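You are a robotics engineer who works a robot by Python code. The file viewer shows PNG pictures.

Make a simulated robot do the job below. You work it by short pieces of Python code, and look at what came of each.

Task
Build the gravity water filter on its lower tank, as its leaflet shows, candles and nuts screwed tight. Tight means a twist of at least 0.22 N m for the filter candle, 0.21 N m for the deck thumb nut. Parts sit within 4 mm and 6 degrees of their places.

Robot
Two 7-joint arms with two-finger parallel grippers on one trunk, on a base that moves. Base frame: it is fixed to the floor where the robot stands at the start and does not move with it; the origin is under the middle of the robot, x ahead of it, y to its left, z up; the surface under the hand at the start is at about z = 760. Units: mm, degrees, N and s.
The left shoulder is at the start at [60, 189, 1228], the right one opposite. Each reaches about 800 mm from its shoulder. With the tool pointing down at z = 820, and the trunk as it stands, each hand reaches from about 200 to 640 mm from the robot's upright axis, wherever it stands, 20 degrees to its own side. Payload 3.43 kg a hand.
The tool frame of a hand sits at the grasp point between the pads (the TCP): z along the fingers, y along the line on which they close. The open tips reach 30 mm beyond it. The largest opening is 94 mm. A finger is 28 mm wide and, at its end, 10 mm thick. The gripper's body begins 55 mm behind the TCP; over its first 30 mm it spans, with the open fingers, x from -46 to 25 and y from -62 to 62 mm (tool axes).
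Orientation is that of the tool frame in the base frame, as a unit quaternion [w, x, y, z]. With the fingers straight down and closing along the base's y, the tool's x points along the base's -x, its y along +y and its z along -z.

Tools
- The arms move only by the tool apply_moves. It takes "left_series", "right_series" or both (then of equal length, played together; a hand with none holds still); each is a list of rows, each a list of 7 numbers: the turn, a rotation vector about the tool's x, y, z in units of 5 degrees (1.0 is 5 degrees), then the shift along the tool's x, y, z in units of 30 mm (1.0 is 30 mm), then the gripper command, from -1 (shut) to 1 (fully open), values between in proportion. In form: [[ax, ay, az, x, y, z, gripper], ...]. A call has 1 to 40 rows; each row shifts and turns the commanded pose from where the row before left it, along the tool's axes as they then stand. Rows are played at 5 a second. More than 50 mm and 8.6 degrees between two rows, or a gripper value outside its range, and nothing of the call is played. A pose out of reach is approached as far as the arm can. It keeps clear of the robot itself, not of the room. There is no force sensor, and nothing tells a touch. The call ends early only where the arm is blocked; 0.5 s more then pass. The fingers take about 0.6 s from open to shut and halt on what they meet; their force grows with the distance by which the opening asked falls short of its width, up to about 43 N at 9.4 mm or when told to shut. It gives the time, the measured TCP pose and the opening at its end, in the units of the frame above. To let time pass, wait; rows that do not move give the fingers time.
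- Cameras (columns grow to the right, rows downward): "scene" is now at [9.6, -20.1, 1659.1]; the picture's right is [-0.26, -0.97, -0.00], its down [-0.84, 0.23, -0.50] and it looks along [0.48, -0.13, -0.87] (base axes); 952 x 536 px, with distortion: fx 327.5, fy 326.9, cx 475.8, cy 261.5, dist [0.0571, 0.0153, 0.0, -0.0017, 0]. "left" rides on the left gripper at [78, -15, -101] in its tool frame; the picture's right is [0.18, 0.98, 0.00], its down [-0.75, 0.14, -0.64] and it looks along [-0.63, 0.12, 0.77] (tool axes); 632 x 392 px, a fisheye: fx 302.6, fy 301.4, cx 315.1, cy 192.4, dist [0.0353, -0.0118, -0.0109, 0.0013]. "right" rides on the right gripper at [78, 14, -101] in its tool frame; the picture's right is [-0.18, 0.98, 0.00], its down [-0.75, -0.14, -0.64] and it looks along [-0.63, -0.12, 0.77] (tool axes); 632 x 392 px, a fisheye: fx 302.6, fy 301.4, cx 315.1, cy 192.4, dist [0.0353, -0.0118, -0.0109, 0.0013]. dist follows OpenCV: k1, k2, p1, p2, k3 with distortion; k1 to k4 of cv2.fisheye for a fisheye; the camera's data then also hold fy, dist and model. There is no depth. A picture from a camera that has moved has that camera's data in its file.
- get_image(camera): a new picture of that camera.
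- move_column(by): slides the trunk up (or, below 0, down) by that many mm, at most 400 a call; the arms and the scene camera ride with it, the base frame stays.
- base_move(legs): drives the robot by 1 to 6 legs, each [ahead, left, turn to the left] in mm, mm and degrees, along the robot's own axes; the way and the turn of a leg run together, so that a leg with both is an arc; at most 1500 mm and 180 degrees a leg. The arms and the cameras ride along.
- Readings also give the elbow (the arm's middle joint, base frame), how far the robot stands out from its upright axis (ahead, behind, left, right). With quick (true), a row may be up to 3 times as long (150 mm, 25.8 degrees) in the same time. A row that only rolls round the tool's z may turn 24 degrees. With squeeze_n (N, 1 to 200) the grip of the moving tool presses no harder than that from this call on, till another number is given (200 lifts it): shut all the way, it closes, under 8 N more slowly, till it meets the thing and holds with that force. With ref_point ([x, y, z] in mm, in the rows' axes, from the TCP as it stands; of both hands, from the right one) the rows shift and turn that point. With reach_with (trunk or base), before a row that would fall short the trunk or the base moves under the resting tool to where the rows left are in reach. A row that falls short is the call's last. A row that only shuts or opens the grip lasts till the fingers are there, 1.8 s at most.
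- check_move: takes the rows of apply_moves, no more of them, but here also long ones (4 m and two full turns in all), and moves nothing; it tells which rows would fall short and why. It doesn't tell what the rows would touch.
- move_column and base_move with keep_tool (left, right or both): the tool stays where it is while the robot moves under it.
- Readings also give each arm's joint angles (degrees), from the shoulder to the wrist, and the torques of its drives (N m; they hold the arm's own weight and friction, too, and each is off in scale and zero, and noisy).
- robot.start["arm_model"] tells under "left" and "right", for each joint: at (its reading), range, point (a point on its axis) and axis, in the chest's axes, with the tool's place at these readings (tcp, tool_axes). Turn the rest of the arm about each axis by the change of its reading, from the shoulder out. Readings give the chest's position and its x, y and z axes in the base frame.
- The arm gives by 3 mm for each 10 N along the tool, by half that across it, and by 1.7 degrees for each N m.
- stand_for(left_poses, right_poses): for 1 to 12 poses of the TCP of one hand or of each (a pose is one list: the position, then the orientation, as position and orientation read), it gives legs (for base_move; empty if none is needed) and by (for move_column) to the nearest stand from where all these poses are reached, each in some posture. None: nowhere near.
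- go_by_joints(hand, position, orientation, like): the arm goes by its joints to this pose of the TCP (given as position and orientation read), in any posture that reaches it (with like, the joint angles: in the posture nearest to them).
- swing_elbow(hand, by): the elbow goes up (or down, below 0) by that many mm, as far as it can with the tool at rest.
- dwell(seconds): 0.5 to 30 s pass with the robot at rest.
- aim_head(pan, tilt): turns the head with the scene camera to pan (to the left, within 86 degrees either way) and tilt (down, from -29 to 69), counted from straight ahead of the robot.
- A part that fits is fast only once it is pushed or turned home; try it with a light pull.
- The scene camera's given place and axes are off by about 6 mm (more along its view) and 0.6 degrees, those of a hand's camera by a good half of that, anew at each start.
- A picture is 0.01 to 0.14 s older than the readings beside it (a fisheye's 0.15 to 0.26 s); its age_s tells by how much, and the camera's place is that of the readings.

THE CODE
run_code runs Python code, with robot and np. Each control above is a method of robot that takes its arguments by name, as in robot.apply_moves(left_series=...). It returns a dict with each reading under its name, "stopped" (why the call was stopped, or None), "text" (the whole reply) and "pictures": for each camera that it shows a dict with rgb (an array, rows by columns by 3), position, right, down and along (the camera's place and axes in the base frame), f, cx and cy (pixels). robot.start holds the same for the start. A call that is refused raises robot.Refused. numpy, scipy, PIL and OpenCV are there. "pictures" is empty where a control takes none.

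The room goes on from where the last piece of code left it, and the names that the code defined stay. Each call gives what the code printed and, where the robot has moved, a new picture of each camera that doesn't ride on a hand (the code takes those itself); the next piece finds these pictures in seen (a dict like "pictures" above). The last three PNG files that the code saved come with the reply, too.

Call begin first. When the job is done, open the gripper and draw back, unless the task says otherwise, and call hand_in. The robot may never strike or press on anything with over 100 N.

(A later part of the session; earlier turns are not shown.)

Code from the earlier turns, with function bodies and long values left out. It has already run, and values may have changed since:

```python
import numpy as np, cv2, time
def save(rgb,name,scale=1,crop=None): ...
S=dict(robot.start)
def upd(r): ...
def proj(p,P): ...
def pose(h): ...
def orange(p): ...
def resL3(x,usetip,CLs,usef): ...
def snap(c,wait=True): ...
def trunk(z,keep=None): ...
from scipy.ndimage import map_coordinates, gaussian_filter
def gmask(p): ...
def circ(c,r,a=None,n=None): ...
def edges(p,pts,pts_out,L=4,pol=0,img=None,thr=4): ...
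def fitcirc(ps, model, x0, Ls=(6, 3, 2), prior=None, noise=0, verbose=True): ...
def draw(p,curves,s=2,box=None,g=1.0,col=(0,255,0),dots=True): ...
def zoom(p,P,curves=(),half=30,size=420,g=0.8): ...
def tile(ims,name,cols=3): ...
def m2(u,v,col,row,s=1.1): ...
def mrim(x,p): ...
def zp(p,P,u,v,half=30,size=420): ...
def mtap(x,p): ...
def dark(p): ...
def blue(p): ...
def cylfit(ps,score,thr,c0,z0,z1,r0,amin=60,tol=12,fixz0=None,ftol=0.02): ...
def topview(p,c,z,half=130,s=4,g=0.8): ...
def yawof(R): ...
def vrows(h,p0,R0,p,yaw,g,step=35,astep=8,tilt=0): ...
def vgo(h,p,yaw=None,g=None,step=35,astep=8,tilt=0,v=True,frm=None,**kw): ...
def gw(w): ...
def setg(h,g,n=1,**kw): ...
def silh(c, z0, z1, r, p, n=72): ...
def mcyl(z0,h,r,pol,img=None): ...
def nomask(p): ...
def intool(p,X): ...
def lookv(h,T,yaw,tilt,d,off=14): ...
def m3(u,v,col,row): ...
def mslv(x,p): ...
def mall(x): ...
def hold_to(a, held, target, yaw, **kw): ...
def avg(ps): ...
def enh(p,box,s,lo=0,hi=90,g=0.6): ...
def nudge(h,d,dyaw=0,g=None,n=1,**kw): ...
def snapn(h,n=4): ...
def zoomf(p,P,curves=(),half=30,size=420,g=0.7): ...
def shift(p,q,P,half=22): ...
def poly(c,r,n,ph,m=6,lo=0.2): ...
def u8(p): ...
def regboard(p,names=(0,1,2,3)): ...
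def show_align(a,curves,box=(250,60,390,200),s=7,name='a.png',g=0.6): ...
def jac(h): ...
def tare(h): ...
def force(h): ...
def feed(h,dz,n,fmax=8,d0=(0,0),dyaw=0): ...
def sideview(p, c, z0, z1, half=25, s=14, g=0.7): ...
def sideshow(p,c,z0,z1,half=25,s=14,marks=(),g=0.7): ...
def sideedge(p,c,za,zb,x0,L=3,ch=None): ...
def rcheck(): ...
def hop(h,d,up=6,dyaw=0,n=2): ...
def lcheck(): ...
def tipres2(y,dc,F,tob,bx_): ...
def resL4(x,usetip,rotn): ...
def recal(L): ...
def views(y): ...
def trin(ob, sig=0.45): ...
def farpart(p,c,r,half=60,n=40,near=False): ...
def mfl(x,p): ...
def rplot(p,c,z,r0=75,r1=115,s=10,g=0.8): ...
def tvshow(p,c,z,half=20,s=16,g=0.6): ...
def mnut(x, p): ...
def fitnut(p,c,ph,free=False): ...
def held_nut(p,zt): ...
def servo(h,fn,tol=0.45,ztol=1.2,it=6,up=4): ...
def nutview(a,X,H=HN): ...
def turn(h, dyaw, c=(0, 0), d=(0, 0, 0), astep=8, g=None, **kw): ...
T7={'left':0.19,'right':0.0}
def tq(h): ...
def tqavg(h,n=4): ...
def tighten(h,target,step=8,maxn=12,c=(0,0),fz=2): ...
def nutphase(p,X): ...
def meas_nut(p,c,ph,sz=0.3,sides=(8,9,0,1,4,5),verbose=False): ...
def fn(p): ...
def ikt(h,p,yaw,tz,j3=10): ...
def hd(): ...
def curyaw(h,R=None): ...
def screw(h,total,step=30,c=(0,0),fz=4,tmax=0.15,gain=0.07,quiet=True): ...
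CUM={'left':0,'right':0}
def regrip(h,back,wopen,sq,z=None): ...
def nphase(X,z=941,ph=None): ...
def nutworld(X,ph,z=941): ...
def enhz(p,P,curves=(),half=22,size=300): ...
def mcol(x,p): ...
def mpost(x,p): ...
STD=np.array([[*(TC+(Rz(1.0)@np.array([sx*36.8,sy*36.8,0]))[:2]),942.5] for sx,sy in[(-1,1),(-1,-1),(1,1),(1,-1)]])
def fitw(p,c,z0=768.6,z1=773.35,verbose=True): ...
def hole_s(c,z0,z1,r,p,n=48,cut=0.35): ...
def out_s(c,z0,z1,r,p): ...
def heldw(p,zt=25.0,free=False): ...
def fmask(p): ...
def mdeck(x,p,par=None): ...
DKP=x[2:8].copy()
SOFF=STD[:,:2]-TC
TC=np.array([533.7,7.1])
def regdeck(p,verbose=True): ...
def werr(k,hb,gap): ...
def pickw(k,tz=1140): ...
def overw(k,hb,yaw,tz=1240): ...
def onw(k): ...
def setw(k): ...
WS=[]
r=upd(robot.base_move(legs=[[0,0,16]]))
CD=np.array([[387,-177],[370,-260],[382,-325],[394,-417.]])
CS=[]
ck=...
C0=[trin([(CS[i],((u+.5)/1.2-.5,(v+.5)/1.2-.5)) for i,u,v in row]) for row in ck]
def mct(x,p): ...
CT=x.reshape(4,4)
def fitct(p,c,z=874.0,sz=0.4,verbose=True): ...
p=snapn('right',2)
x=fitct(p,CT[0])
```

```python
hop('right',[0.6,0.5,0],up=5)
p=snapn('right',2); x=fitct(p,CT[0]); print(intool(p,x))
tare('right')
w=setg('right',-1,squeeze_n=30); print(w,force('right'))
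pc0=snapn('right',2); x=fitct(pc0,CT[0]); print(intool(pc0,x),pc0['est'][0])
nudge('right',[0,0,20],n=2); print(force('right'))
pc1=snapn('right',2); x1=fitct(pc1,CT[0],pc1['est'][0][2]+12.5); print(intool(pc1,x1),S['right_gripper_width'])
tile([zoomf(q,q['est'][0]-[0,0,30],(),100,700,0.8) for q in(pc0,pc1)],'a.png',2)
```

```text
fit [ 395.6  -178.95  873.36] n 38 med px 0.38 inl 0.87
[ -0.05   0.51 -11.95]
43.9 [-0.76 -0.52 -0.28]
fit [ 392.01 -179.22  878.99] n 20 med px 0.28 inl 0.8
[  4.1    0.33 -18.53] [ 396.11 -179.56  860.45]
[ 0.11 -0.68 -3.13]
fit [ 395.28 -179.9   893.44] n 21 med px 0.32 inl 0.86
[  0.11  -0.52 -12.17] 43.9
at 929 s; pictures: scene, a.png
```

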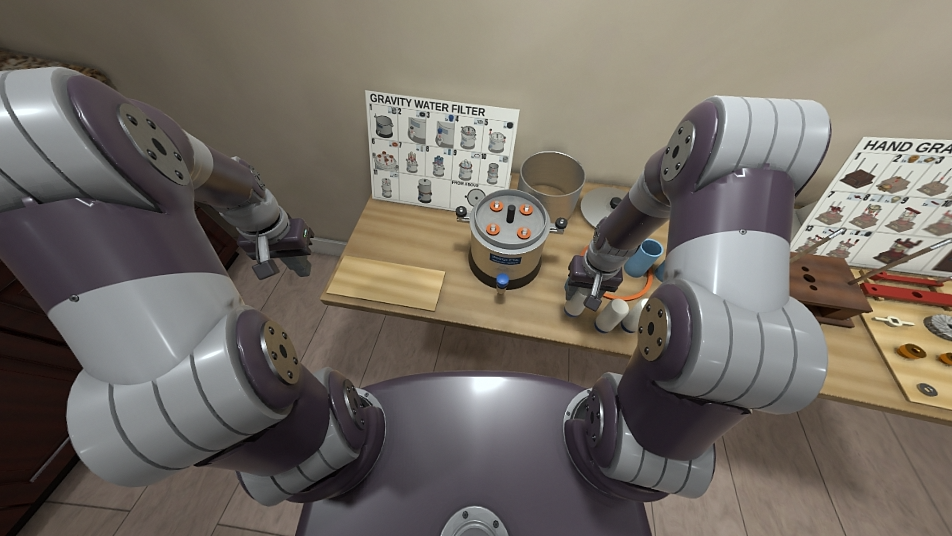

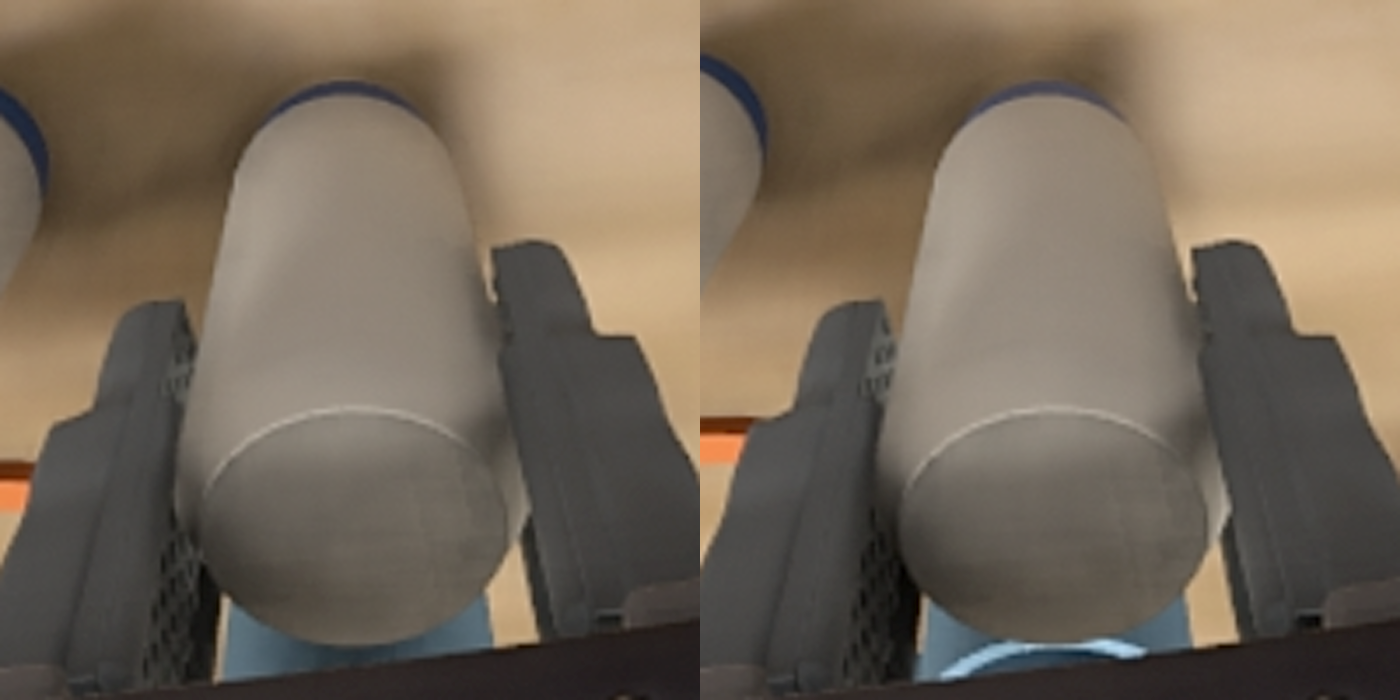

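```python
def arc_near(c,r,p,half=42,n=20):
    v=p['position'][:2]-np.array(c[:2]); a=np.arctan2(v[1],v[0])+np.radians(np.linspace(-half,half,n))
    return circ(c,r,a),circ(c,r+1,a)
obs=[(CS[1],0),(CS[3],0),(CS[1],3),(p,0),(p,1),(CS[2],1),(CS[2],2),(CS[0],2),(CS[0],1)]
ims=[]
for q,k in obs:
    ims.append(zoomf(q,[*CT[k,:2],765],[arc_near([*CT[k,:2],761],20,q)[0],arc_near([*CT[k,:2],772],22,q)[0]],30,400,0.7))
tile(ims,'a.png',3)
```

```text
at 929 s; pictures: a.png
```

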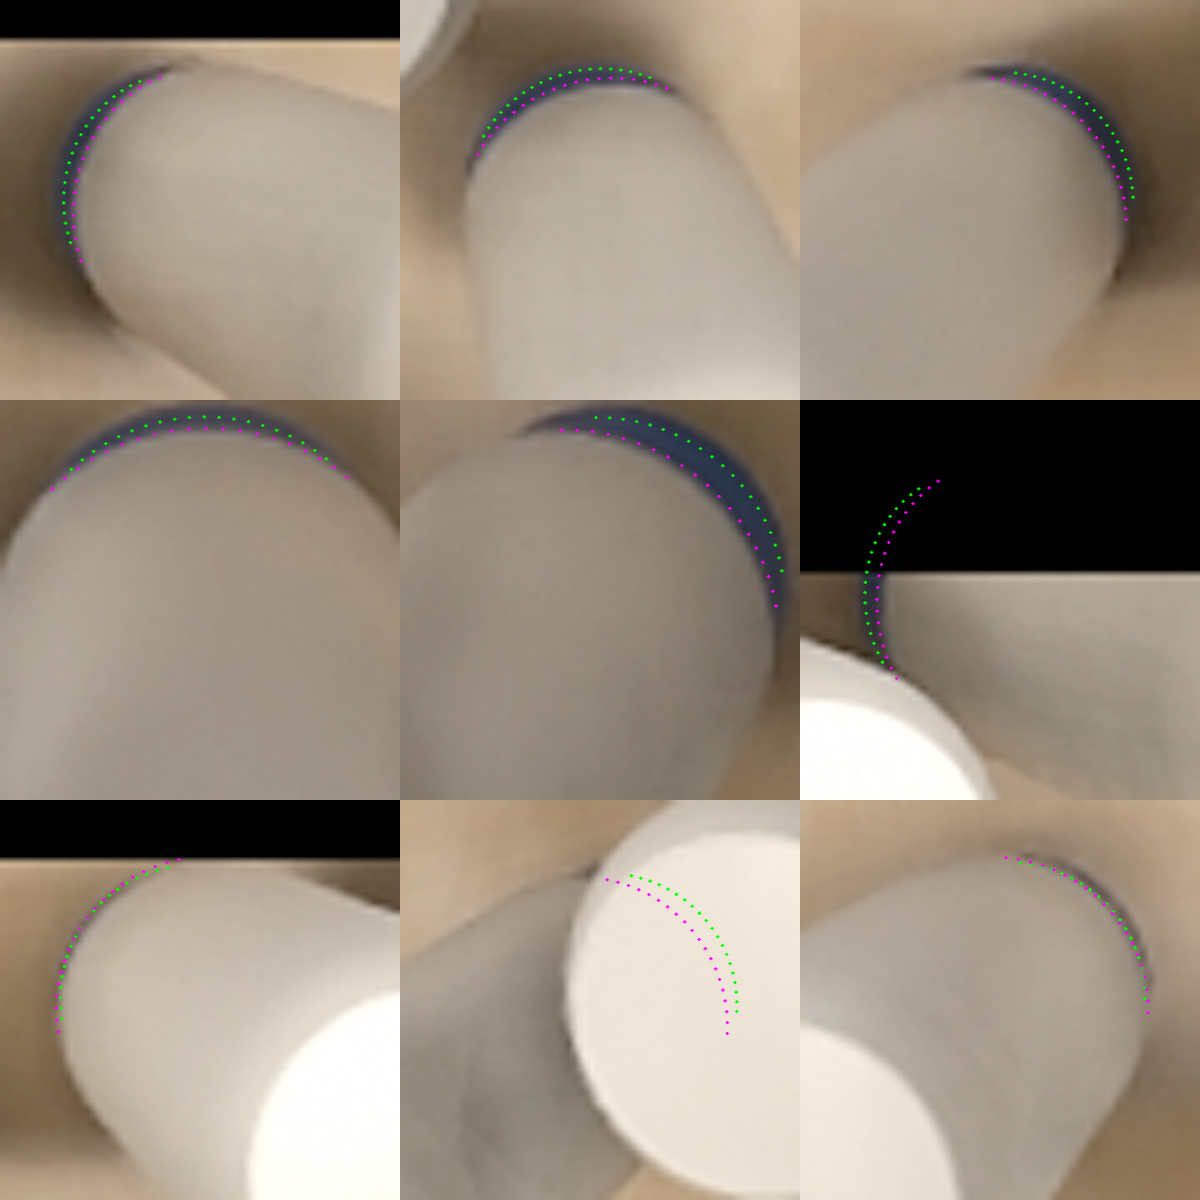

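```python
pcl=p
PSc=[CS[0],CS[1],CS[3],pcl]; vis={0:[],1:[0,3],2:[0],3:[0,1,2]}
for i,q in enumerate(PSc): q['i']=i
def mcb(x,q):
    o=[(circ(CT[k,:3],18.23,np.linspace(0,6.28,48)),circ(CT[k,:3],19.23,np.linspace(0,6.28,48)),-1) for k in range(4) if not(q['i']==3 and k==0)]
    for k in vis[q['i']]:
        if not (q['i']==3 and k==2):
            o.append(arc_near([*CT[k,:2],x[1]],x[0],q)+(-1,blue(q)*255))
            o.append(arc_near([*CT[k,:2],x[2]],x[0],q)+(1,blue(q)*255))
    return o
x=fitcirc(PSc[1:],mcb,[22,761,775],(2,1.5,1.5),noise=0.5); print(fitcirc.nz)
def heldc(p,zb,verbose=True):
    P,R=p['est']; q=nomask(p); z=P[2]-zb; b=blue(p)*255
    def m(x,pp): return [arc_near([*x,z],CB[0],pp,45,24)+(-1,b),arc_near([*x,z+CB[2]-CB[1]],CB[0],pp,45,24)+(1,b)]
    x=fitcirc([q],m,(P+R@[0,0,zb])[:2],(2.5,1.5,1.5),verbose=verbose); heldc.c=[a[0] for a in m(x,q)]
    return intool(p,[*x,z])
CB=x.copy()
ZB=874-12.5-CB[1]; print(ZB)
print(heldc(pc0,ZB),heldc(pc1,ZB))
save(zoomf(pc1,pc1['est'][0]-[0,0,95],heldc.c,40,800,0.8),'a.png')
```

```text
fit [ 20.85 760.86 769.14] n 664 med px 0.16 inl 0.99
[[ 0.49  0.23 -0.01]
 [-0.19 -0.17  0.03]
 [ 0.42  0.06 -0.35]]
100.63670205359153
fit [ 395.76 -179.61] n 48 med px 0.32 inl 0.96
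fit [ 395.08 -179.21] n 46 med px 0.14 inl 0.98
[  0.31   0.1  100.64] [  0.49   0.15 100.64]
at 929 s; pictures: a.png
```

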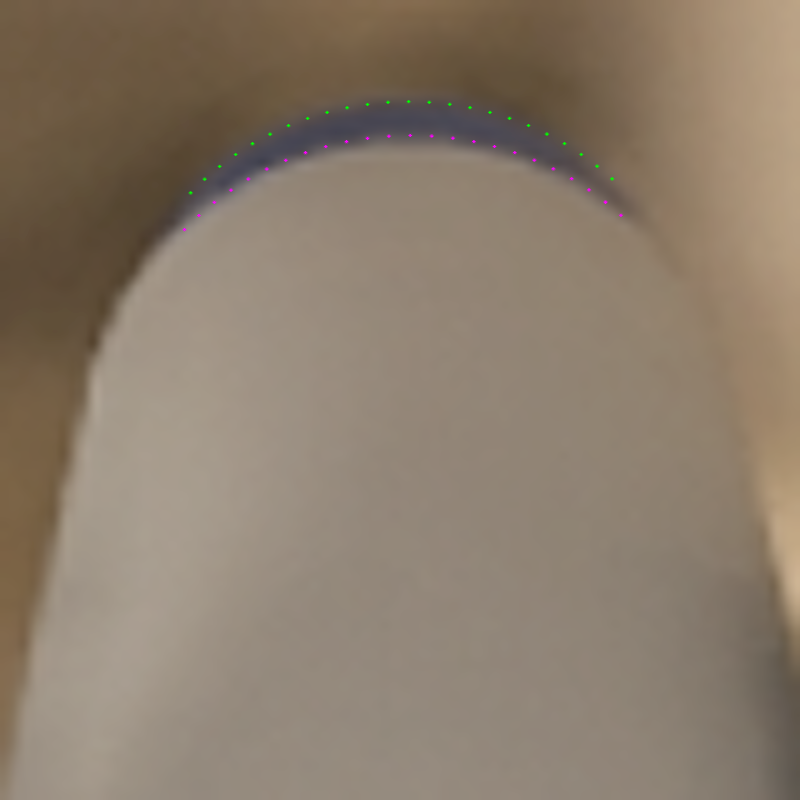

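```python
print(hd(),S['trunk travel left (down, up)'],S['chest position'])
for tz in (1300,1340,1380):
    for k in range(4):
        print(tz,k,ikt('right',[*STD[k,:2],1030],0,tz,20),ikt('right',[*STD[k,:2],1090],0,tz,20))
```

```text
9.6 [-693.0, 297.0] [2.0, 0.8, 1121.1]
1300 0 (array([-18.31,  47.34,  20.  ,  77.86,   0.13,  34.79,  28.02]), np.float64(0.0)) (array([-18.3 ,  39.23,  20.  ,  79.37,   0.12,  41.39,  28.03]), np.float64(0.0))
1300 1 (array([-9.57, 43.92, 20.  , 86.69,  0.16, 29.39, 19.25]), np.float64(0.0)) (array([-9.56, 35.36, 20.  , 88.16,  0.13, 36.49, 19.27]), np.float64(0.0))
1300 2 (array([-14.66,  58.08,  20.  ,  52.2 ,   0.1 ,  49.72,  24.41]), np.float64(0.0)) (array([-14.65,  51.03,  19.13,  54.83,   0.1 ,  55.  ,  24.41]), np.float64(0.01))
1300 3 (array([-6.92, 53.49, 20.  , 62.92,  0.12, 43.6 , 16.65]), np.float64(0.0)) (array([-6.91, 45.91, 20.  , 64.6 ,  0.11, 49.5 , 16.66]), np.float64(0.0))
1340 0 (array([-18.32,  53.26,  20.  ,  75.42,   0.15,  31.31,  28.01]), np.float64(0.0)) (array([-18.31,  44.53,  20.  ,  78.65,   0.13,  36.82,  28.02]), np.float64(0.0))
1340 1 (array([-9.58, 50.08, 20.  , 84.34,  0.18, 25.58, 19.23]), np.float64(0.0)) (array([-9.57, 40.97, 20.  , 87.45,  0.15, 31.58, 19.26]), np.float64(0.0))
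1340 2 (array([-14.66,  63.8 ,  20.  ,  49.  ,   0.11,  47.19,  24.41]), np.float64(0.0)) (array([-14.65,  55.46,  20.  ,  53.2 ,   0.1 ,  51.33,  24.41]), np.float64(0.0))
1340 3 (array([-6.92, 59.2 , 20.  , 60.16,  0.12, 40.64, 16.65]), np.float64(0.0)) (array([-6.92, 50.83, 20.  , 63.79,  0.11, 45.38, 16.65]), np.float64(0.0))
1380 0 (array([-18.33,  59.55,  20.  ,  71.78,   0.16,  28.66,  28.  ]), np.float64(0.0)) (array([-18.32,  50.25,  20.  ,  76.79,   0.14,  32.95,  28.01]), np.float64(0.0))
1380 1 (array([-9.59, 56.55, 20.  , 80.85,  0.2 , 22.61, 19.21]), np.float64(0.0)) (array([-9.57, 46.96, 20.  , 85.65,  0.17, 27.39, 19.24]), np.float64(0.0))
1380 2 (array([-14.67,  70.26,  20.  ,  43.97,   0.11,  45.77,  24.41]), np.float64(0.0)) (array([-14.66,  60.86,  20.  ,  50.81,   0.11,  48.33,  24.4 ]), np.float64(0.0))
1380 3 (array([-6.93, 65.44, 20.  , 55.95,  0.13, 38.61, 16.65]), np.float64(0.0)) (array([-6.92, 56.28, 20.  , 61.71,  0.12, 42.01, 16.65]), np.float64(0.0))
at 929 s; pictures: none, as the robot has not moved
```

```python
trunk(1340)
hc=heldc(pc1,ZB)
vgo('right',[*STD[2,:2],1093],0)
pa=snapn('right',2); xa=regdeck(pa); print(heldc(pa,ZB))
def dcurves(x): return [circ(np.r_[x[:2]+s,930.5+x[2]],16,np.linspace(0,6.28,24)) for s in SOFF]+[m[0][::2] for m in mdeck(x,pa,DKP)]
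save(draw(u8(pa),dcurves(xa),3,(120,0,540,260),0.8),'a.png')
```

```text
trunk 1336.2 None [ 298.83  400.49 1209.5 ] [ 396.26 -180.37 1099.4 ]
fit [ 395.08 -179.21] n 46 med px 0.14 inl 0.98
right at [ 570.92   45.2  1091.9 ] err [ 1.07  0.67 -1.1 ] [-0.3  -0.29 -0.32] w 43.9 j [-15.1, 57.5, 11.6, 60.9, -0.5, 49.8, 25.4]
fit [535.01   8.1   -3.56] n 167 med px 0.43 inl 0.84
fit [571.1  44.8] n 48 med px 0.2 inl 0.98
[  0.51   0.11 100.64]
at 935 s; pictures: scene, a.png
```

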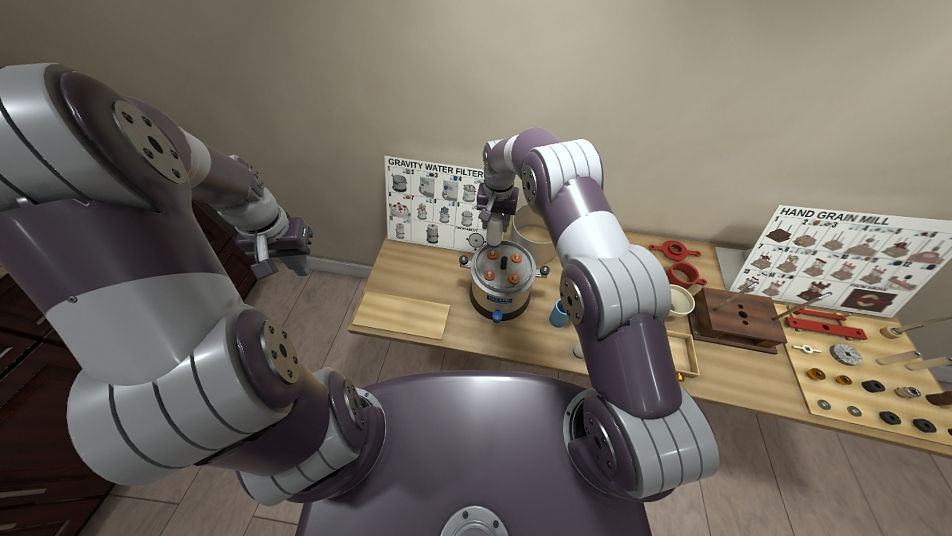

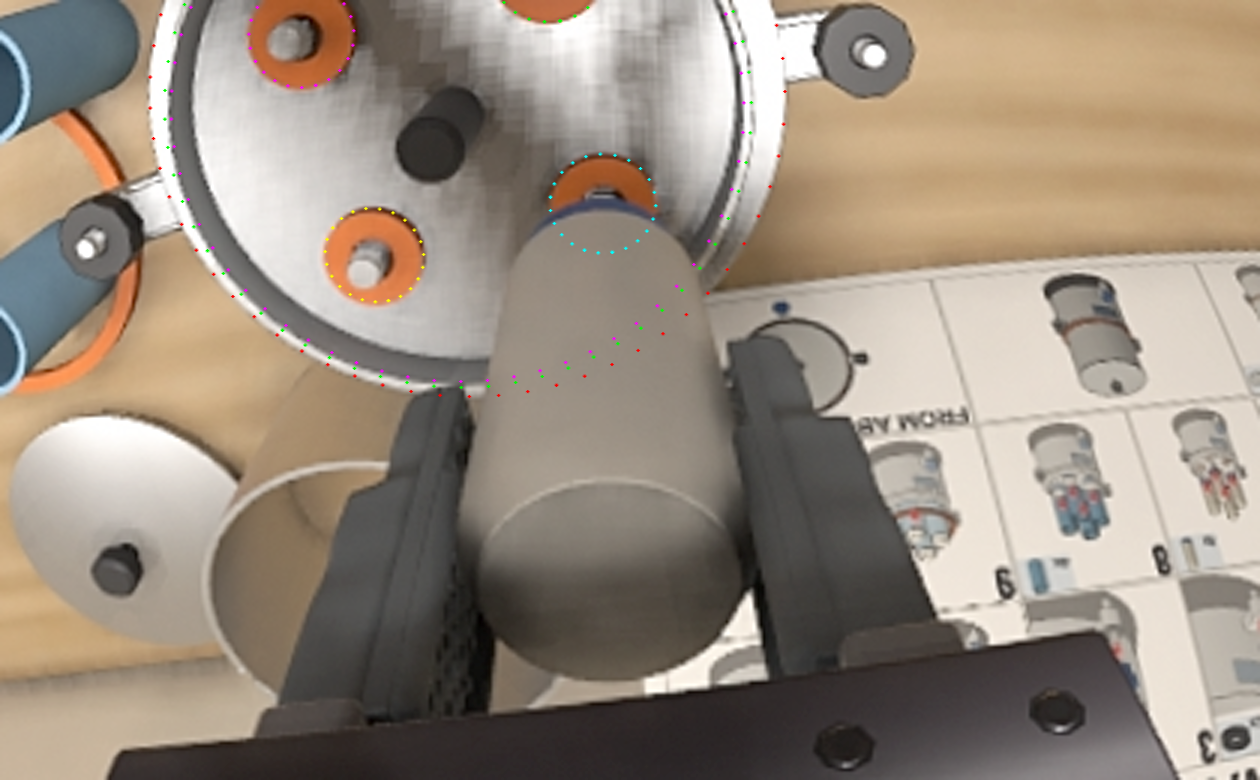

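```python
def candmask(p,zb):
    m=gmask(p).copy(); P,R=p['est']
    pts=np.vstack([P+(circ([0,0,z],24)@R.T) for z in(-13,zb+1)]); cv2.fillConvexPoly(m,cv2.convexHull(np.round(proj(p,pts)).astype(np.int32)),1)
    q=dict(p); q['mask']=m; return q
def mwash(c,dz,q,ks=range(4),rw=16.0):
    o=orange(q)*255
    return [silh(c[:2]+WOFF[k],925.7+dz,930.5+dz,rw,q,36)+(-1,o) for k in ks]
def mpostf(c,dz,q): 
    a=np.arctan2(q['position'][1]-c[1],q['position'][0]-c[0])+np.radians(np.linspace(100,260,16))
    return [(circ([*c[:2],970+dz],8.75,a),circ([*c[:2],970+dz],9.75,a),1)]
WOFF=SOFF.copy()
def mall(x,q):
    o=orange(q)*255
    return mdeck([*TC,0],q,DKP)+[silh(TC+x[2*k:2*k+2],925.7+x[9],930.5+x[9],x[8],q,36)+(-1,o) for k in range(4)]
x=fitcirc(WS,mall,[*SOFF.ravel(),16,0],(3,1.5,1.5),noise=0.7); print(fitcirc.nz); WOFF=x[:8].reshape(4,2); print(WOFF-SOFF); RW,DZW=x[8:]
def reg2(p,ks=range(4),sz=3,deck=True,verbose=True):
    return fitcirc([p],lambda x,q:(mdeck(x,q,DKP) if deck else [])+mwash(x,x[2]+DZW,q,ks,RW)+mpostf(x,x[2],q),[*TC,0],(4,2,1.5),prior=lambda x:[x[2]/sz],verbose=verbose)
q=candmask(pa,ZB); reg2(q); reg2(q,deck=False); reg2(q,ks=[])
for w_ in WS: reg2(w_)
```

```text
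fit [-37.16  35.97 -35.76 -36.96  36.47  37.84  37.66 -35.96  16.1    0.7 ] n 1150 med px 0.31 inl 0.86
[[-0.66  0.6  -0.66]
 [-0.21  0.25 -1.19]
 [-0.64 -0.41 -0.07]]
[[ 0.28 -0.19]
 [ 0.39  0.47]
 [ 0.32  0.41]
 [ 0.23  0.19]]
fit [535.37   7.83  -2.87] n 260 med px 0.4 inl 0.78
fit [535.27   7.78  -2.15] n 102 med px 0.28 inl 1.0
fit [535.55   7.94  -3.54] n 177 med px 0.64 inl 0.63
fit [534.38   6.5    0.71] n 398 med px 0.28 inl 0.88
fit [533.9    6.84   1.23] n 408 med px 0.3 inl 0.88
fit [534.33   7.53   0.09] n 386 med px 0.34 inl 0.84
at 935 s; pictures: none, as the robot has not moved
```

```python
def cerr(k,gap,ks=None,sz=1.0,z0=0,verbose=False):
    def f(p):
        q=candmask(p,ZB); x=reg2(q,[i for i in range(4) if i!=k] if ks is None else ks,sz=sz,verbose=verbose); hc=heldc(p,ZB,False); P,R=p['est']
        f.x=x; f.hc=hc
        return np.r_[x[:2]+SOFF[k],942.5+gap]-(P+R@hc)
    return f
hold_to(pa,hc,[571,45,949],0)
CE=[]
for yw in (0,90,180):
    if yw: turn('right',90,astep=15)
    p=snapn('right',2); CE.append(p); f=cerr(2,0,sz=3,verbose=True); e=f(p); print(yw,'err',e,f.hc,p['est'][0],S['right_joint angles'][6],S['right_joint torques'][6])
tile([draw(u8(q),dcurves(reg2(candmask(q,ZB),[0,1,3])),2,(120,0,540,260),0.8) for q in CE],'a.png',2)
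```

```text
right at [ 571.3    44.49 1050.9 ] err [-0.19 -0.36  1.26] [ 0.09  0.13 -0.2 ] w 43.9 j [-14.8, 62.9, 12.3, 57.8, 0.1, 46.9, 24.8]
fit [534.54   7.56  -0.8 ] n 250 med px 0.36 inl 0.84
0 err [ 0.68  0.67 -7.96] [  0.41   0.06 100.64] [ 570.73   44.35 1051.1 ] 24.8 -0.01
fit [533.83   8.26  -0.51] n 212 med px 0.44 inl 0.83
90 err [-1.15  2.71 -7.  ] [  0.64  -0.02 100.64] [ 571.6    43.85 1050.14] -65.4 0.03
fit [533.65   7.74  -0.68] n 252 med px 0.3 inl 0.81
180 err [-2.36  1.54 -7.47] [  0.76   0.14 100.63] [ 571.83   43.95 1050.61] -155.4 0.01
fit [534.54   7.56  -0.8 ] n 250 med px 0.36 inl 0.84
fit [533.83   8.26  -0.51] n 212 med px 0.44 inl 0.83
fit [533.65   7.74  -0.68] n 252 med px 0.3 inl 0.81
at 941 s; pictures: scene, a.png
```

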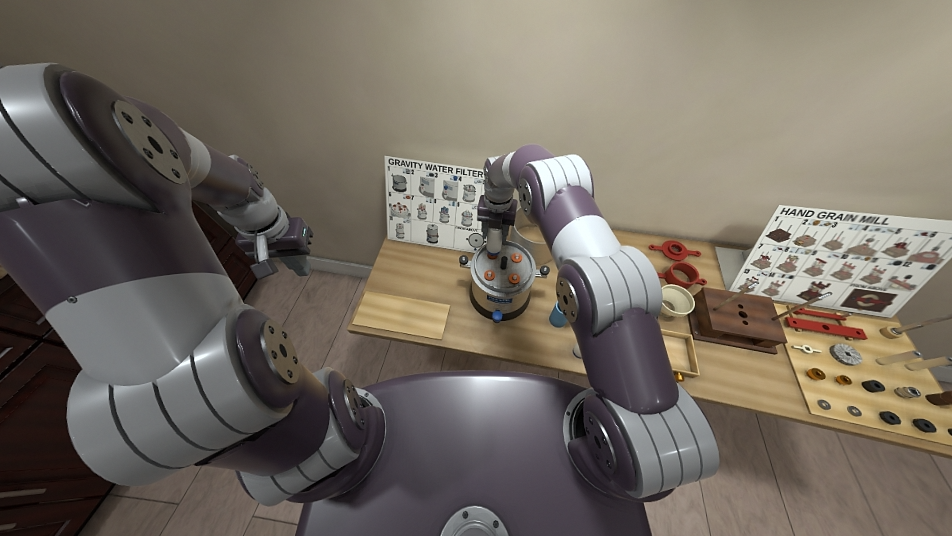

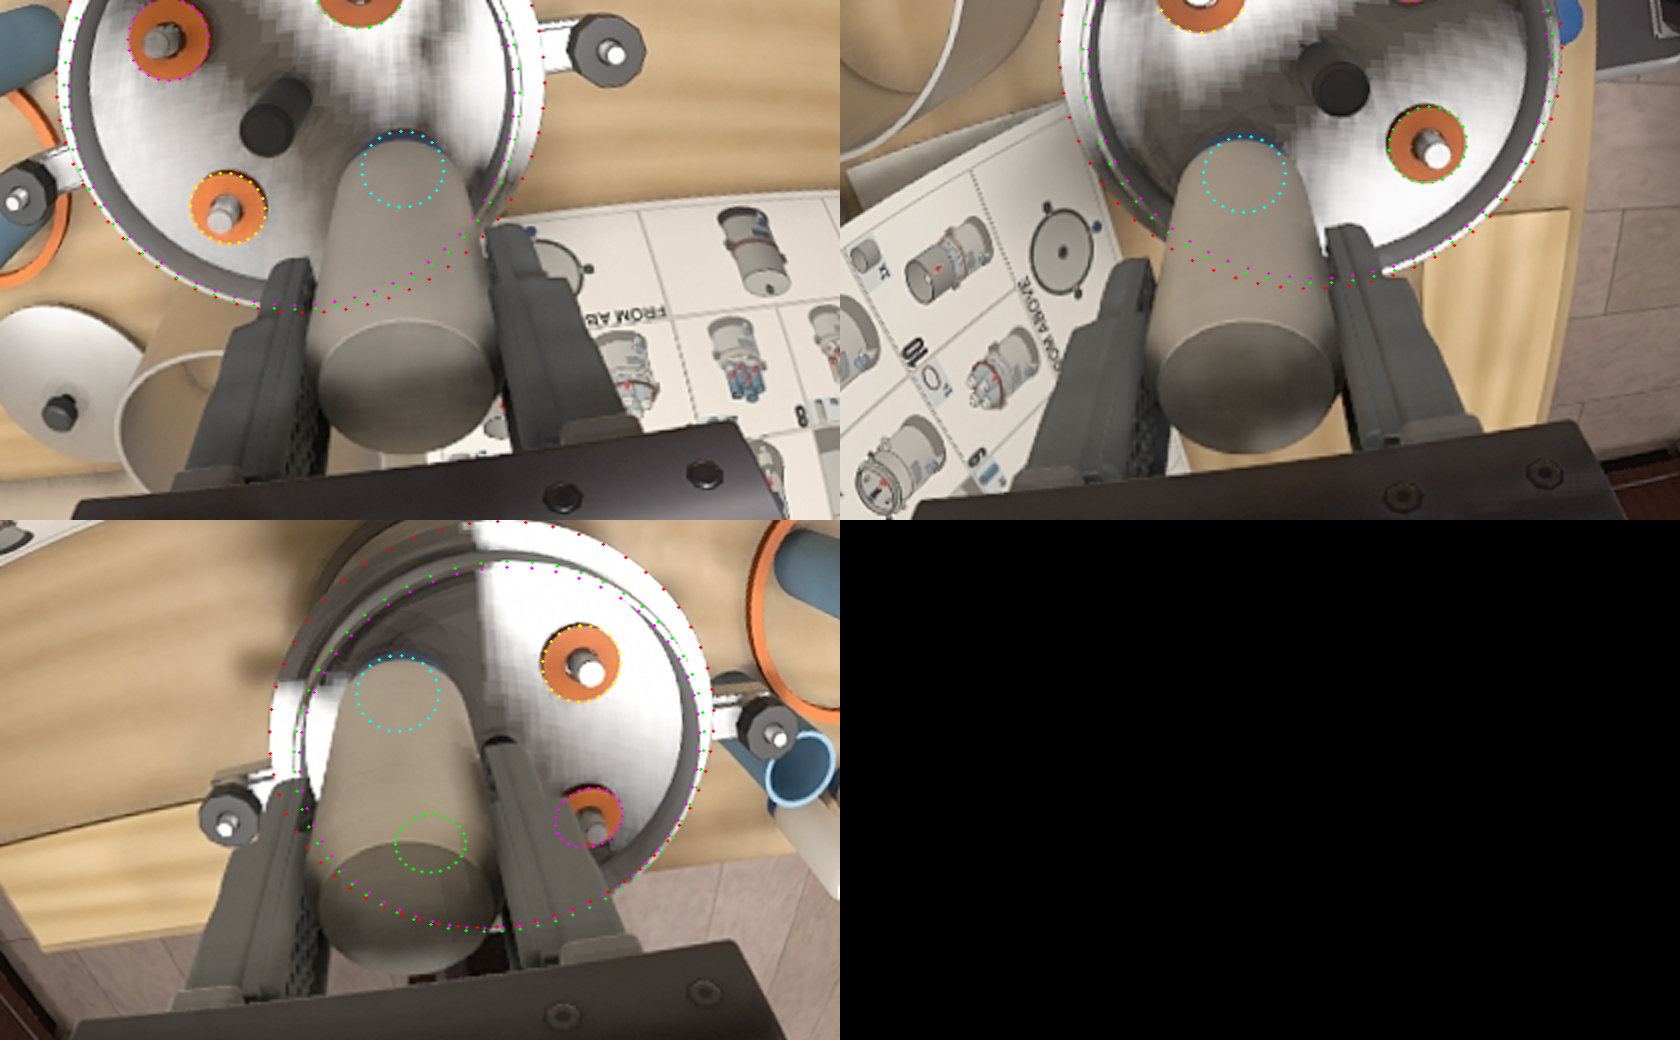

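```python
hop('right',[-1.4,1.3,-3],up=3)
vgo('left',[430,260,1100],-80)
vgo('left',[487,195,950],-155)
pl=snapn('left',2); pr=snapn('right',2); f=cerr(2,0,sz=1); print(f(pr))
xl=reg2(pl,[0,1,3],sz=1)
c2=xl[:2]+SOFF[2]
save(np.hstack([cv2.resize(u8(pl)['rgb'],None,fx=1.25,fy=1.25)[:490],sideshow(pl,c2,925,960,30,14,(-22,-16,-6,6,16,22))]),'a.png')
```

```text
left at [ 431.34  258.98 1101.8 ] err [ 1.34 -1.02  1.8 ] [ 0.2  -0.11 -0.03] w 0.2 j [-1.1, 29.3, 32.2, 87.2, -0.2, 30.9, -88.5]
left at [485.13 194.47 950.8 ] err [-1.87 -0.53  0.8 ] [ 0.04 -0.11 -0.1 ] w 0.2 j [-10.2, 61.1, 28.7, 62.4, 0.0, 27.6, -154.7]
[-0.54  0.27 -4.62]
fit [533.65   8.28   1.55] n 151 med px 0.28 inl 0.79
at 949 s; pictures: scene, a.png
```

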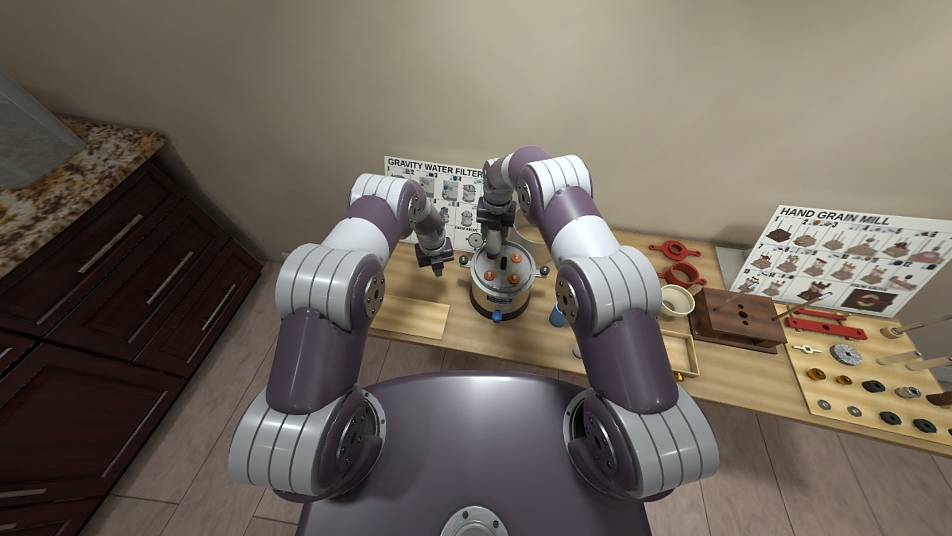

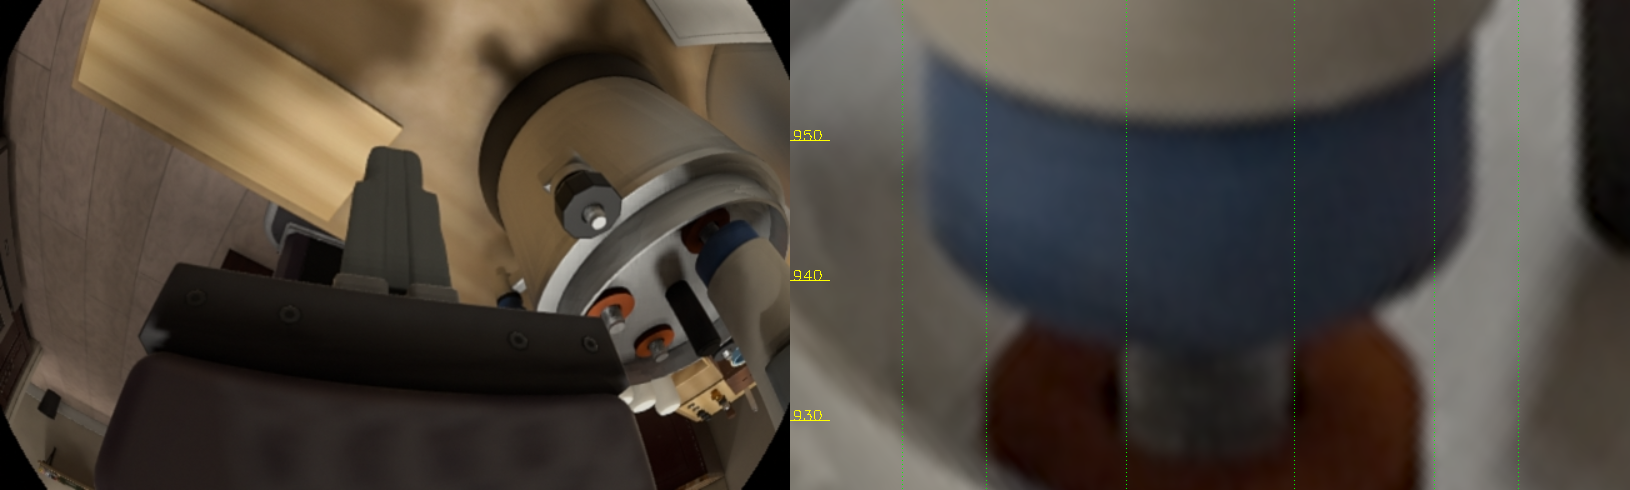

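```python
nudge('right',[-0.3,0.2,-1.5],n=2); tare('right'); print(S['right_joint torques'])
feed('right',1.5,10,fmax=4)
def sv(k=2,z0=922,z1=962,s=11):
    pl=snapn('left',2); return sideshow(pl,c2,z0,z1,30,s,())
save(sv(),'a.png')
pr=snapn('right',2); print(cerr(2,0)(pr),pr['est'][0])
```

```text
[-0.17, -19.27, -10.15, -4.15, 0.11, -0.01, 0.01]
   [ 569.66   45.15 1044.1 ] F [ 0.34  0.28 -0.77]
   [ 570.22   44.51 1042.3 ] F [-0.32  0.11 -0.1 ]
   [ 569.09   45.78 1042.5 ] F [-0.23  0.14 -0.34]
   [ 569.14   45.38 1041.8 ] F [-0.16  0.14 -0.17]
   [ 569.16   46.45 1039.7 ] F [ 0.29  0.1  -0.35]
   [ 568.61   44.53 1037.8 ] F [ 0.74 -0.91 -0.4 ]
   [ 568.61   44.53 1037.8 ] F [-1.21 -1.09  3.41]
   [ 568.61   44.53 1037.8 ] F [ 0.52 -1.33  6.56]
[ 0.14 -0.33  5.61] [ 569.2    44.31 1037.52]
at 957 s; pictures: scene, a.png
```

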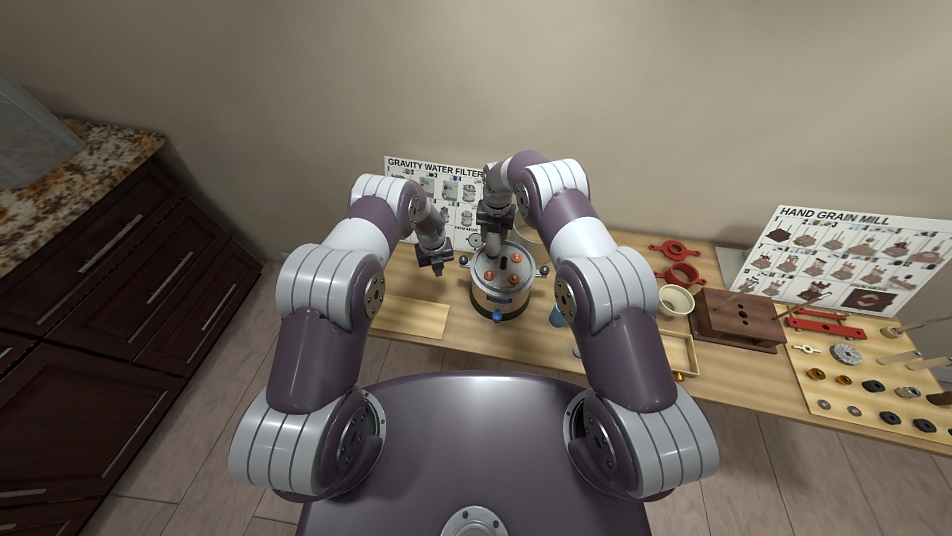

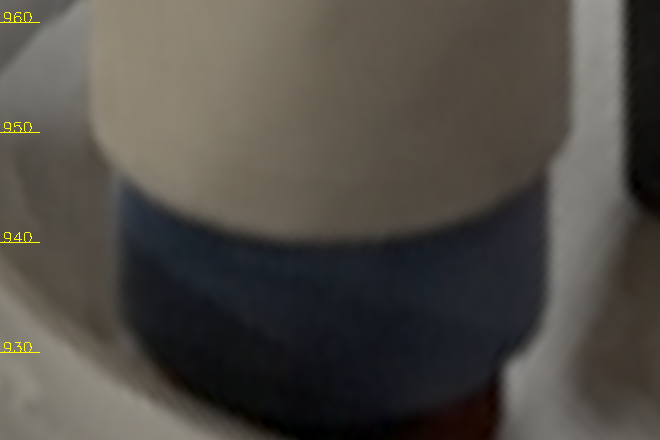

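```python
T7['right']=0.01; CUM['right']=0
def zedge(c=None):
    c=c2 if c is None else c
    pl=snapn('left',2); im,xs,zs,t=sideview(pl,c,930,950,6,10)
    b=((im[...,0]-im[...,2])).mean(1); g=np.gradient(gaussian_filter(b,4)); k=g.argmin(); return zs[k].round(2)
print(zedge())
print(screw('right',150,step=30,c=(0.4,0.1),fz=4,tmax=0.15)); print(zedge(),force('right'),S['right_joint angles'][6])
save(sv(),'a.png')
```

```text
940.1
 cum 30..150 z 1037.0..1037.7 maxF [5.1  2.53 5.42] w 43.9 43.8 done
   tq [0.01 0.03 0.01 0.04 0.04]
done
939.6 [ 4.54 -0.3   5.59] -4.9
at 964 s; pictures: scene, a.png
```

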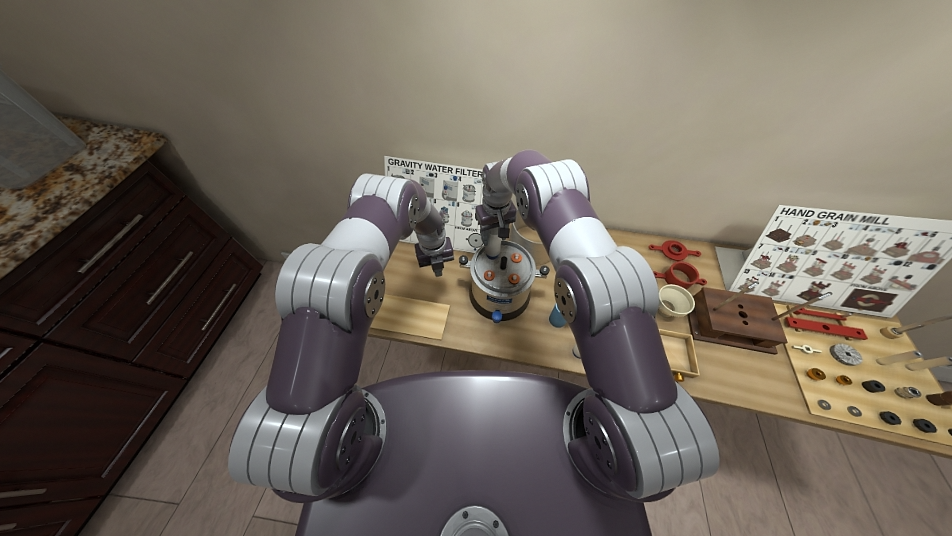

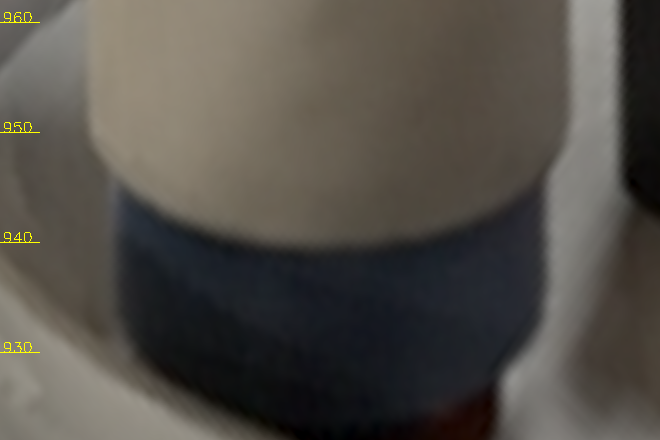

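```python
print(screw('right',170,step=34,c=(0.4,0.1),fz=4,tmax=0.15)); print(zedge(),force('right'),S['right_joint angles'][6])
for i in range(3):
    nudge('right',[0,0,1.7],n=2); print(force('right'),pose('right')[0],zedge())
```

```text
cum 184..320 z 1036.5..1036.0 maxF [2.88 3.15 5.05] w 43.7 43.3 done
   tq [0.02 0.04 0.02 0.04 0.02]
done
938.2 [-0.4  -0.09  4.36] 164.8
[-2.44 -0.68  2.59] [ 569.04   44.8  1036.  ] 938.0
[-2.   -0.09 -2.34] [ 569.04   44.8  1036.  ] 938.2
[-1.66  0.67 -7.89] [ 569.04   44.8  1036.  ] 938.3
at 974 s; pictures: scene
```

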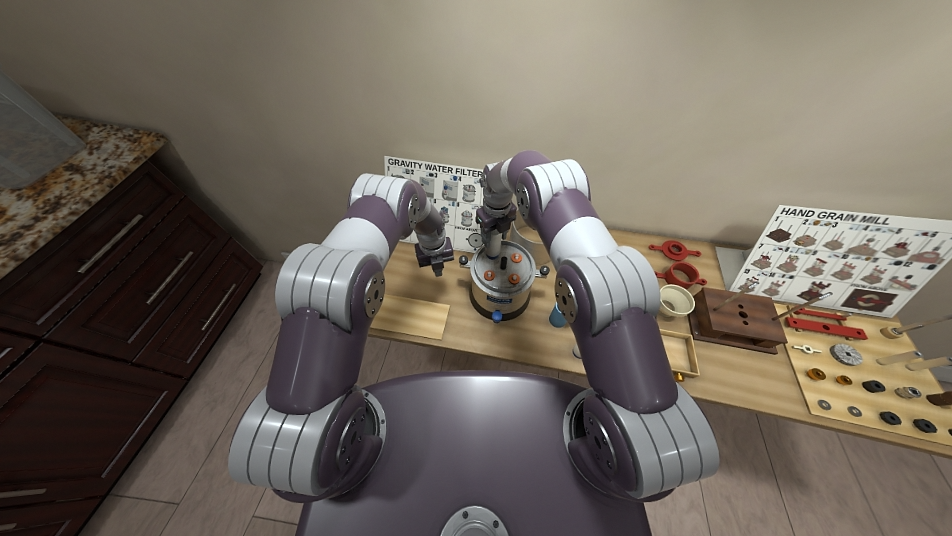

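```python
nudge('right',[0,0,-2.2],n=2); print(force('right'))
for i in range(2):
    regrip('right',S['right_joint angles'][6]+160,55,25)
    res=screw('right',330,step=30 if i==0 else 20,fz=3,tmax=0.12); print(res,zedge())
    if res!='end': break
save(sv(),'a.png')
```

```text
[-3.13 -0.72 -3.19]
regrip w 43.2 [ 570.48   45.78 1035.8 ] F [ 2.52  0.24 -0.82] j7 -160.5 t7 -0.04 0.01
 cum 350..645 z 1035.7..1034.1 maxF [2.79 2.69 4.14] w 43.2 43.1 end
   tq [ 0.05  0.04  0.01  0.03  0.02  0.03  0.03  0.04  0.02  0.03 -0.09]
end 937.0
regrip w 43.4 [ 569.65   44.61 1033.7 ] F [ 1.23  0.79 -1.83] j7 -160.6 t7 0.04 -0.07
 cum 665..970 z 1033.6..1031.9 maxF [4.85 3.49 5.18] w 43.7 43.3 end
   tq [-0.14  0.06  0.02  0.05 -0.08 -0.01  0.04 -0.07 -0.19  0.05 -0.09  0.01  0.02 -0.1   0.08 -0.23  0.03]
end 934.3
at 1015 s; pictures: scene, a.png
```

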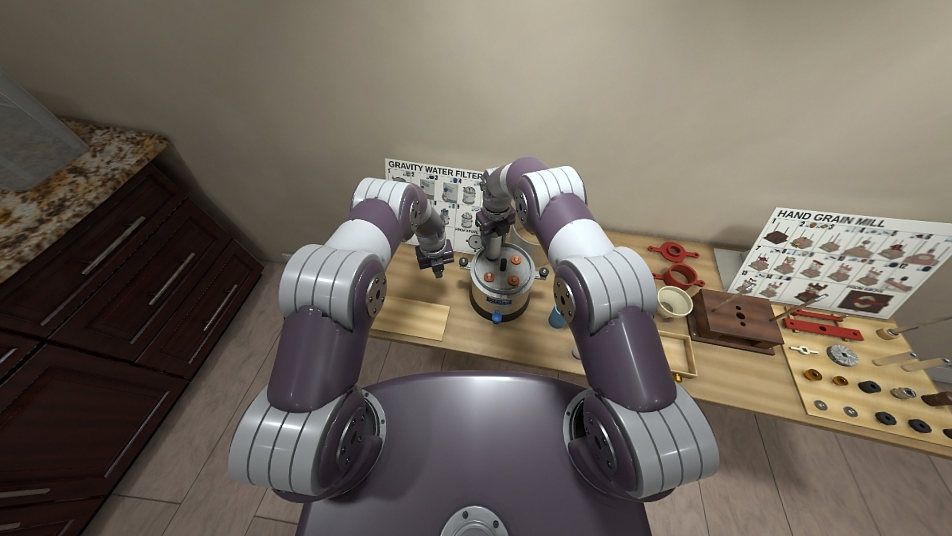

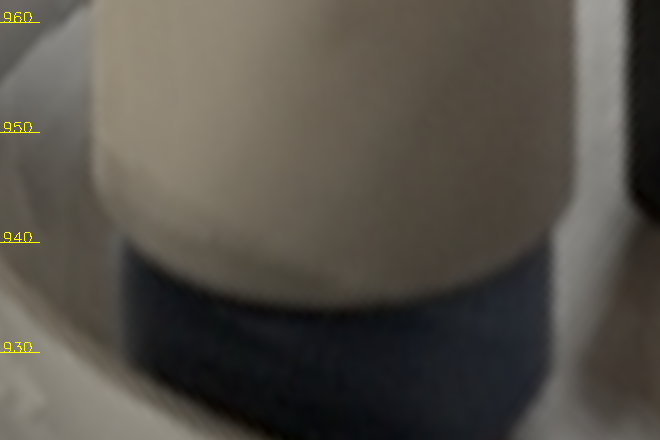

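```python
regrip('right',S['right_joint angles'][6]+160,55,25)
print(tqavg('right',4),S['chest position'])
print(tighten('right',0.15,step=15,maxn=14,fz=3),zedge())
```

```text
regrip w 43.2 [ 570.26   44.41 1030.7 ] F [-0.61  0.36 -1.02] j7 -160.8 t7 0.04 0.0
[-0.01  0.05 -0.13  0.02] [4.4, 0.7, 1347.1]
  yaw 170.0 j7 -145.5 z 1030.6 F [-1.13 -1.5  -0.07] tq [-0.19  0.08  0.17] w 43.2
  yaw 155.1 j7 -130.5 z 1030.5 F [-1.63 -3.74  3.97] tq [ 0.05  0.14 -0.12] w 43.1
  yaw 140.0 j7 -115.6 z 1030.4 F [ 0.21  4.92 -3.46] tq [-0.12 -0.09  0.08] w 43.1
  yaw 125.1 j7 -100.8 z 1030.2 F [-4.05  0.42  3.  ] tq [ 0.06 -0.03 -0.11] w 43.1
  yaw 110.0 j7 -85.8 z 1030.2 F [2.39 3.63 1.03] tq [-0.01  0.02 -0.08] w 43.1
  yaw 95.2 j7 -70.7 z 1030.2 F [ 2.72  0.76 -1.23] tq [ 0.1   0.07 -0.05] w 42.9
  yaw 80.1 j7 -55.5 z 1029.9 F [-0.93 -0.24  2.69] tq [ 0.2  -0.14 -0.02] w 42.9
  yaw 65.4 j7 -40.5 z 1029.9 F [ 3.24 -0.54  1.07] tq [ 0.36  0.07 -0.05] w 42.5
  yaw 50.7 j7 -25.7 z 1029.5 F [ 0.03 -0.12  2.76] tq [0.48 0.38 0.23] w 42.7
tight 933.9
at 1038 s; pictures: scene
```

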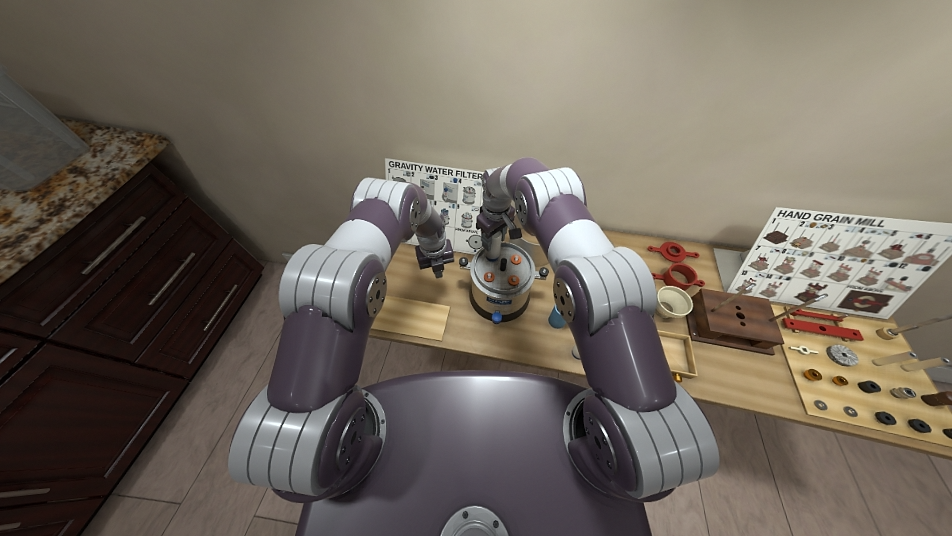

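```python
print(tqavg('right',4))
setg('right',-1,squeeze_n=30)
print(tighten('right',0.4,step=8,maxn=2,fz=2),zedge())
```

```text
[ 0.18 -0.15 -0.09  0.18]
  yaw 42.6 j7 -17.6 z 1029.5 F [-0.26 -2.01  0.1 ] tq [0.54 0.23 0.01] w 42.9
  yaw 34.6 j7 -9.8 z 1029.5 F [ 2.9   1.64 -0.97] tq [0.61 0.4  0.11] w 42.8
done 933.9
at 1043 s; pictures: scene
```

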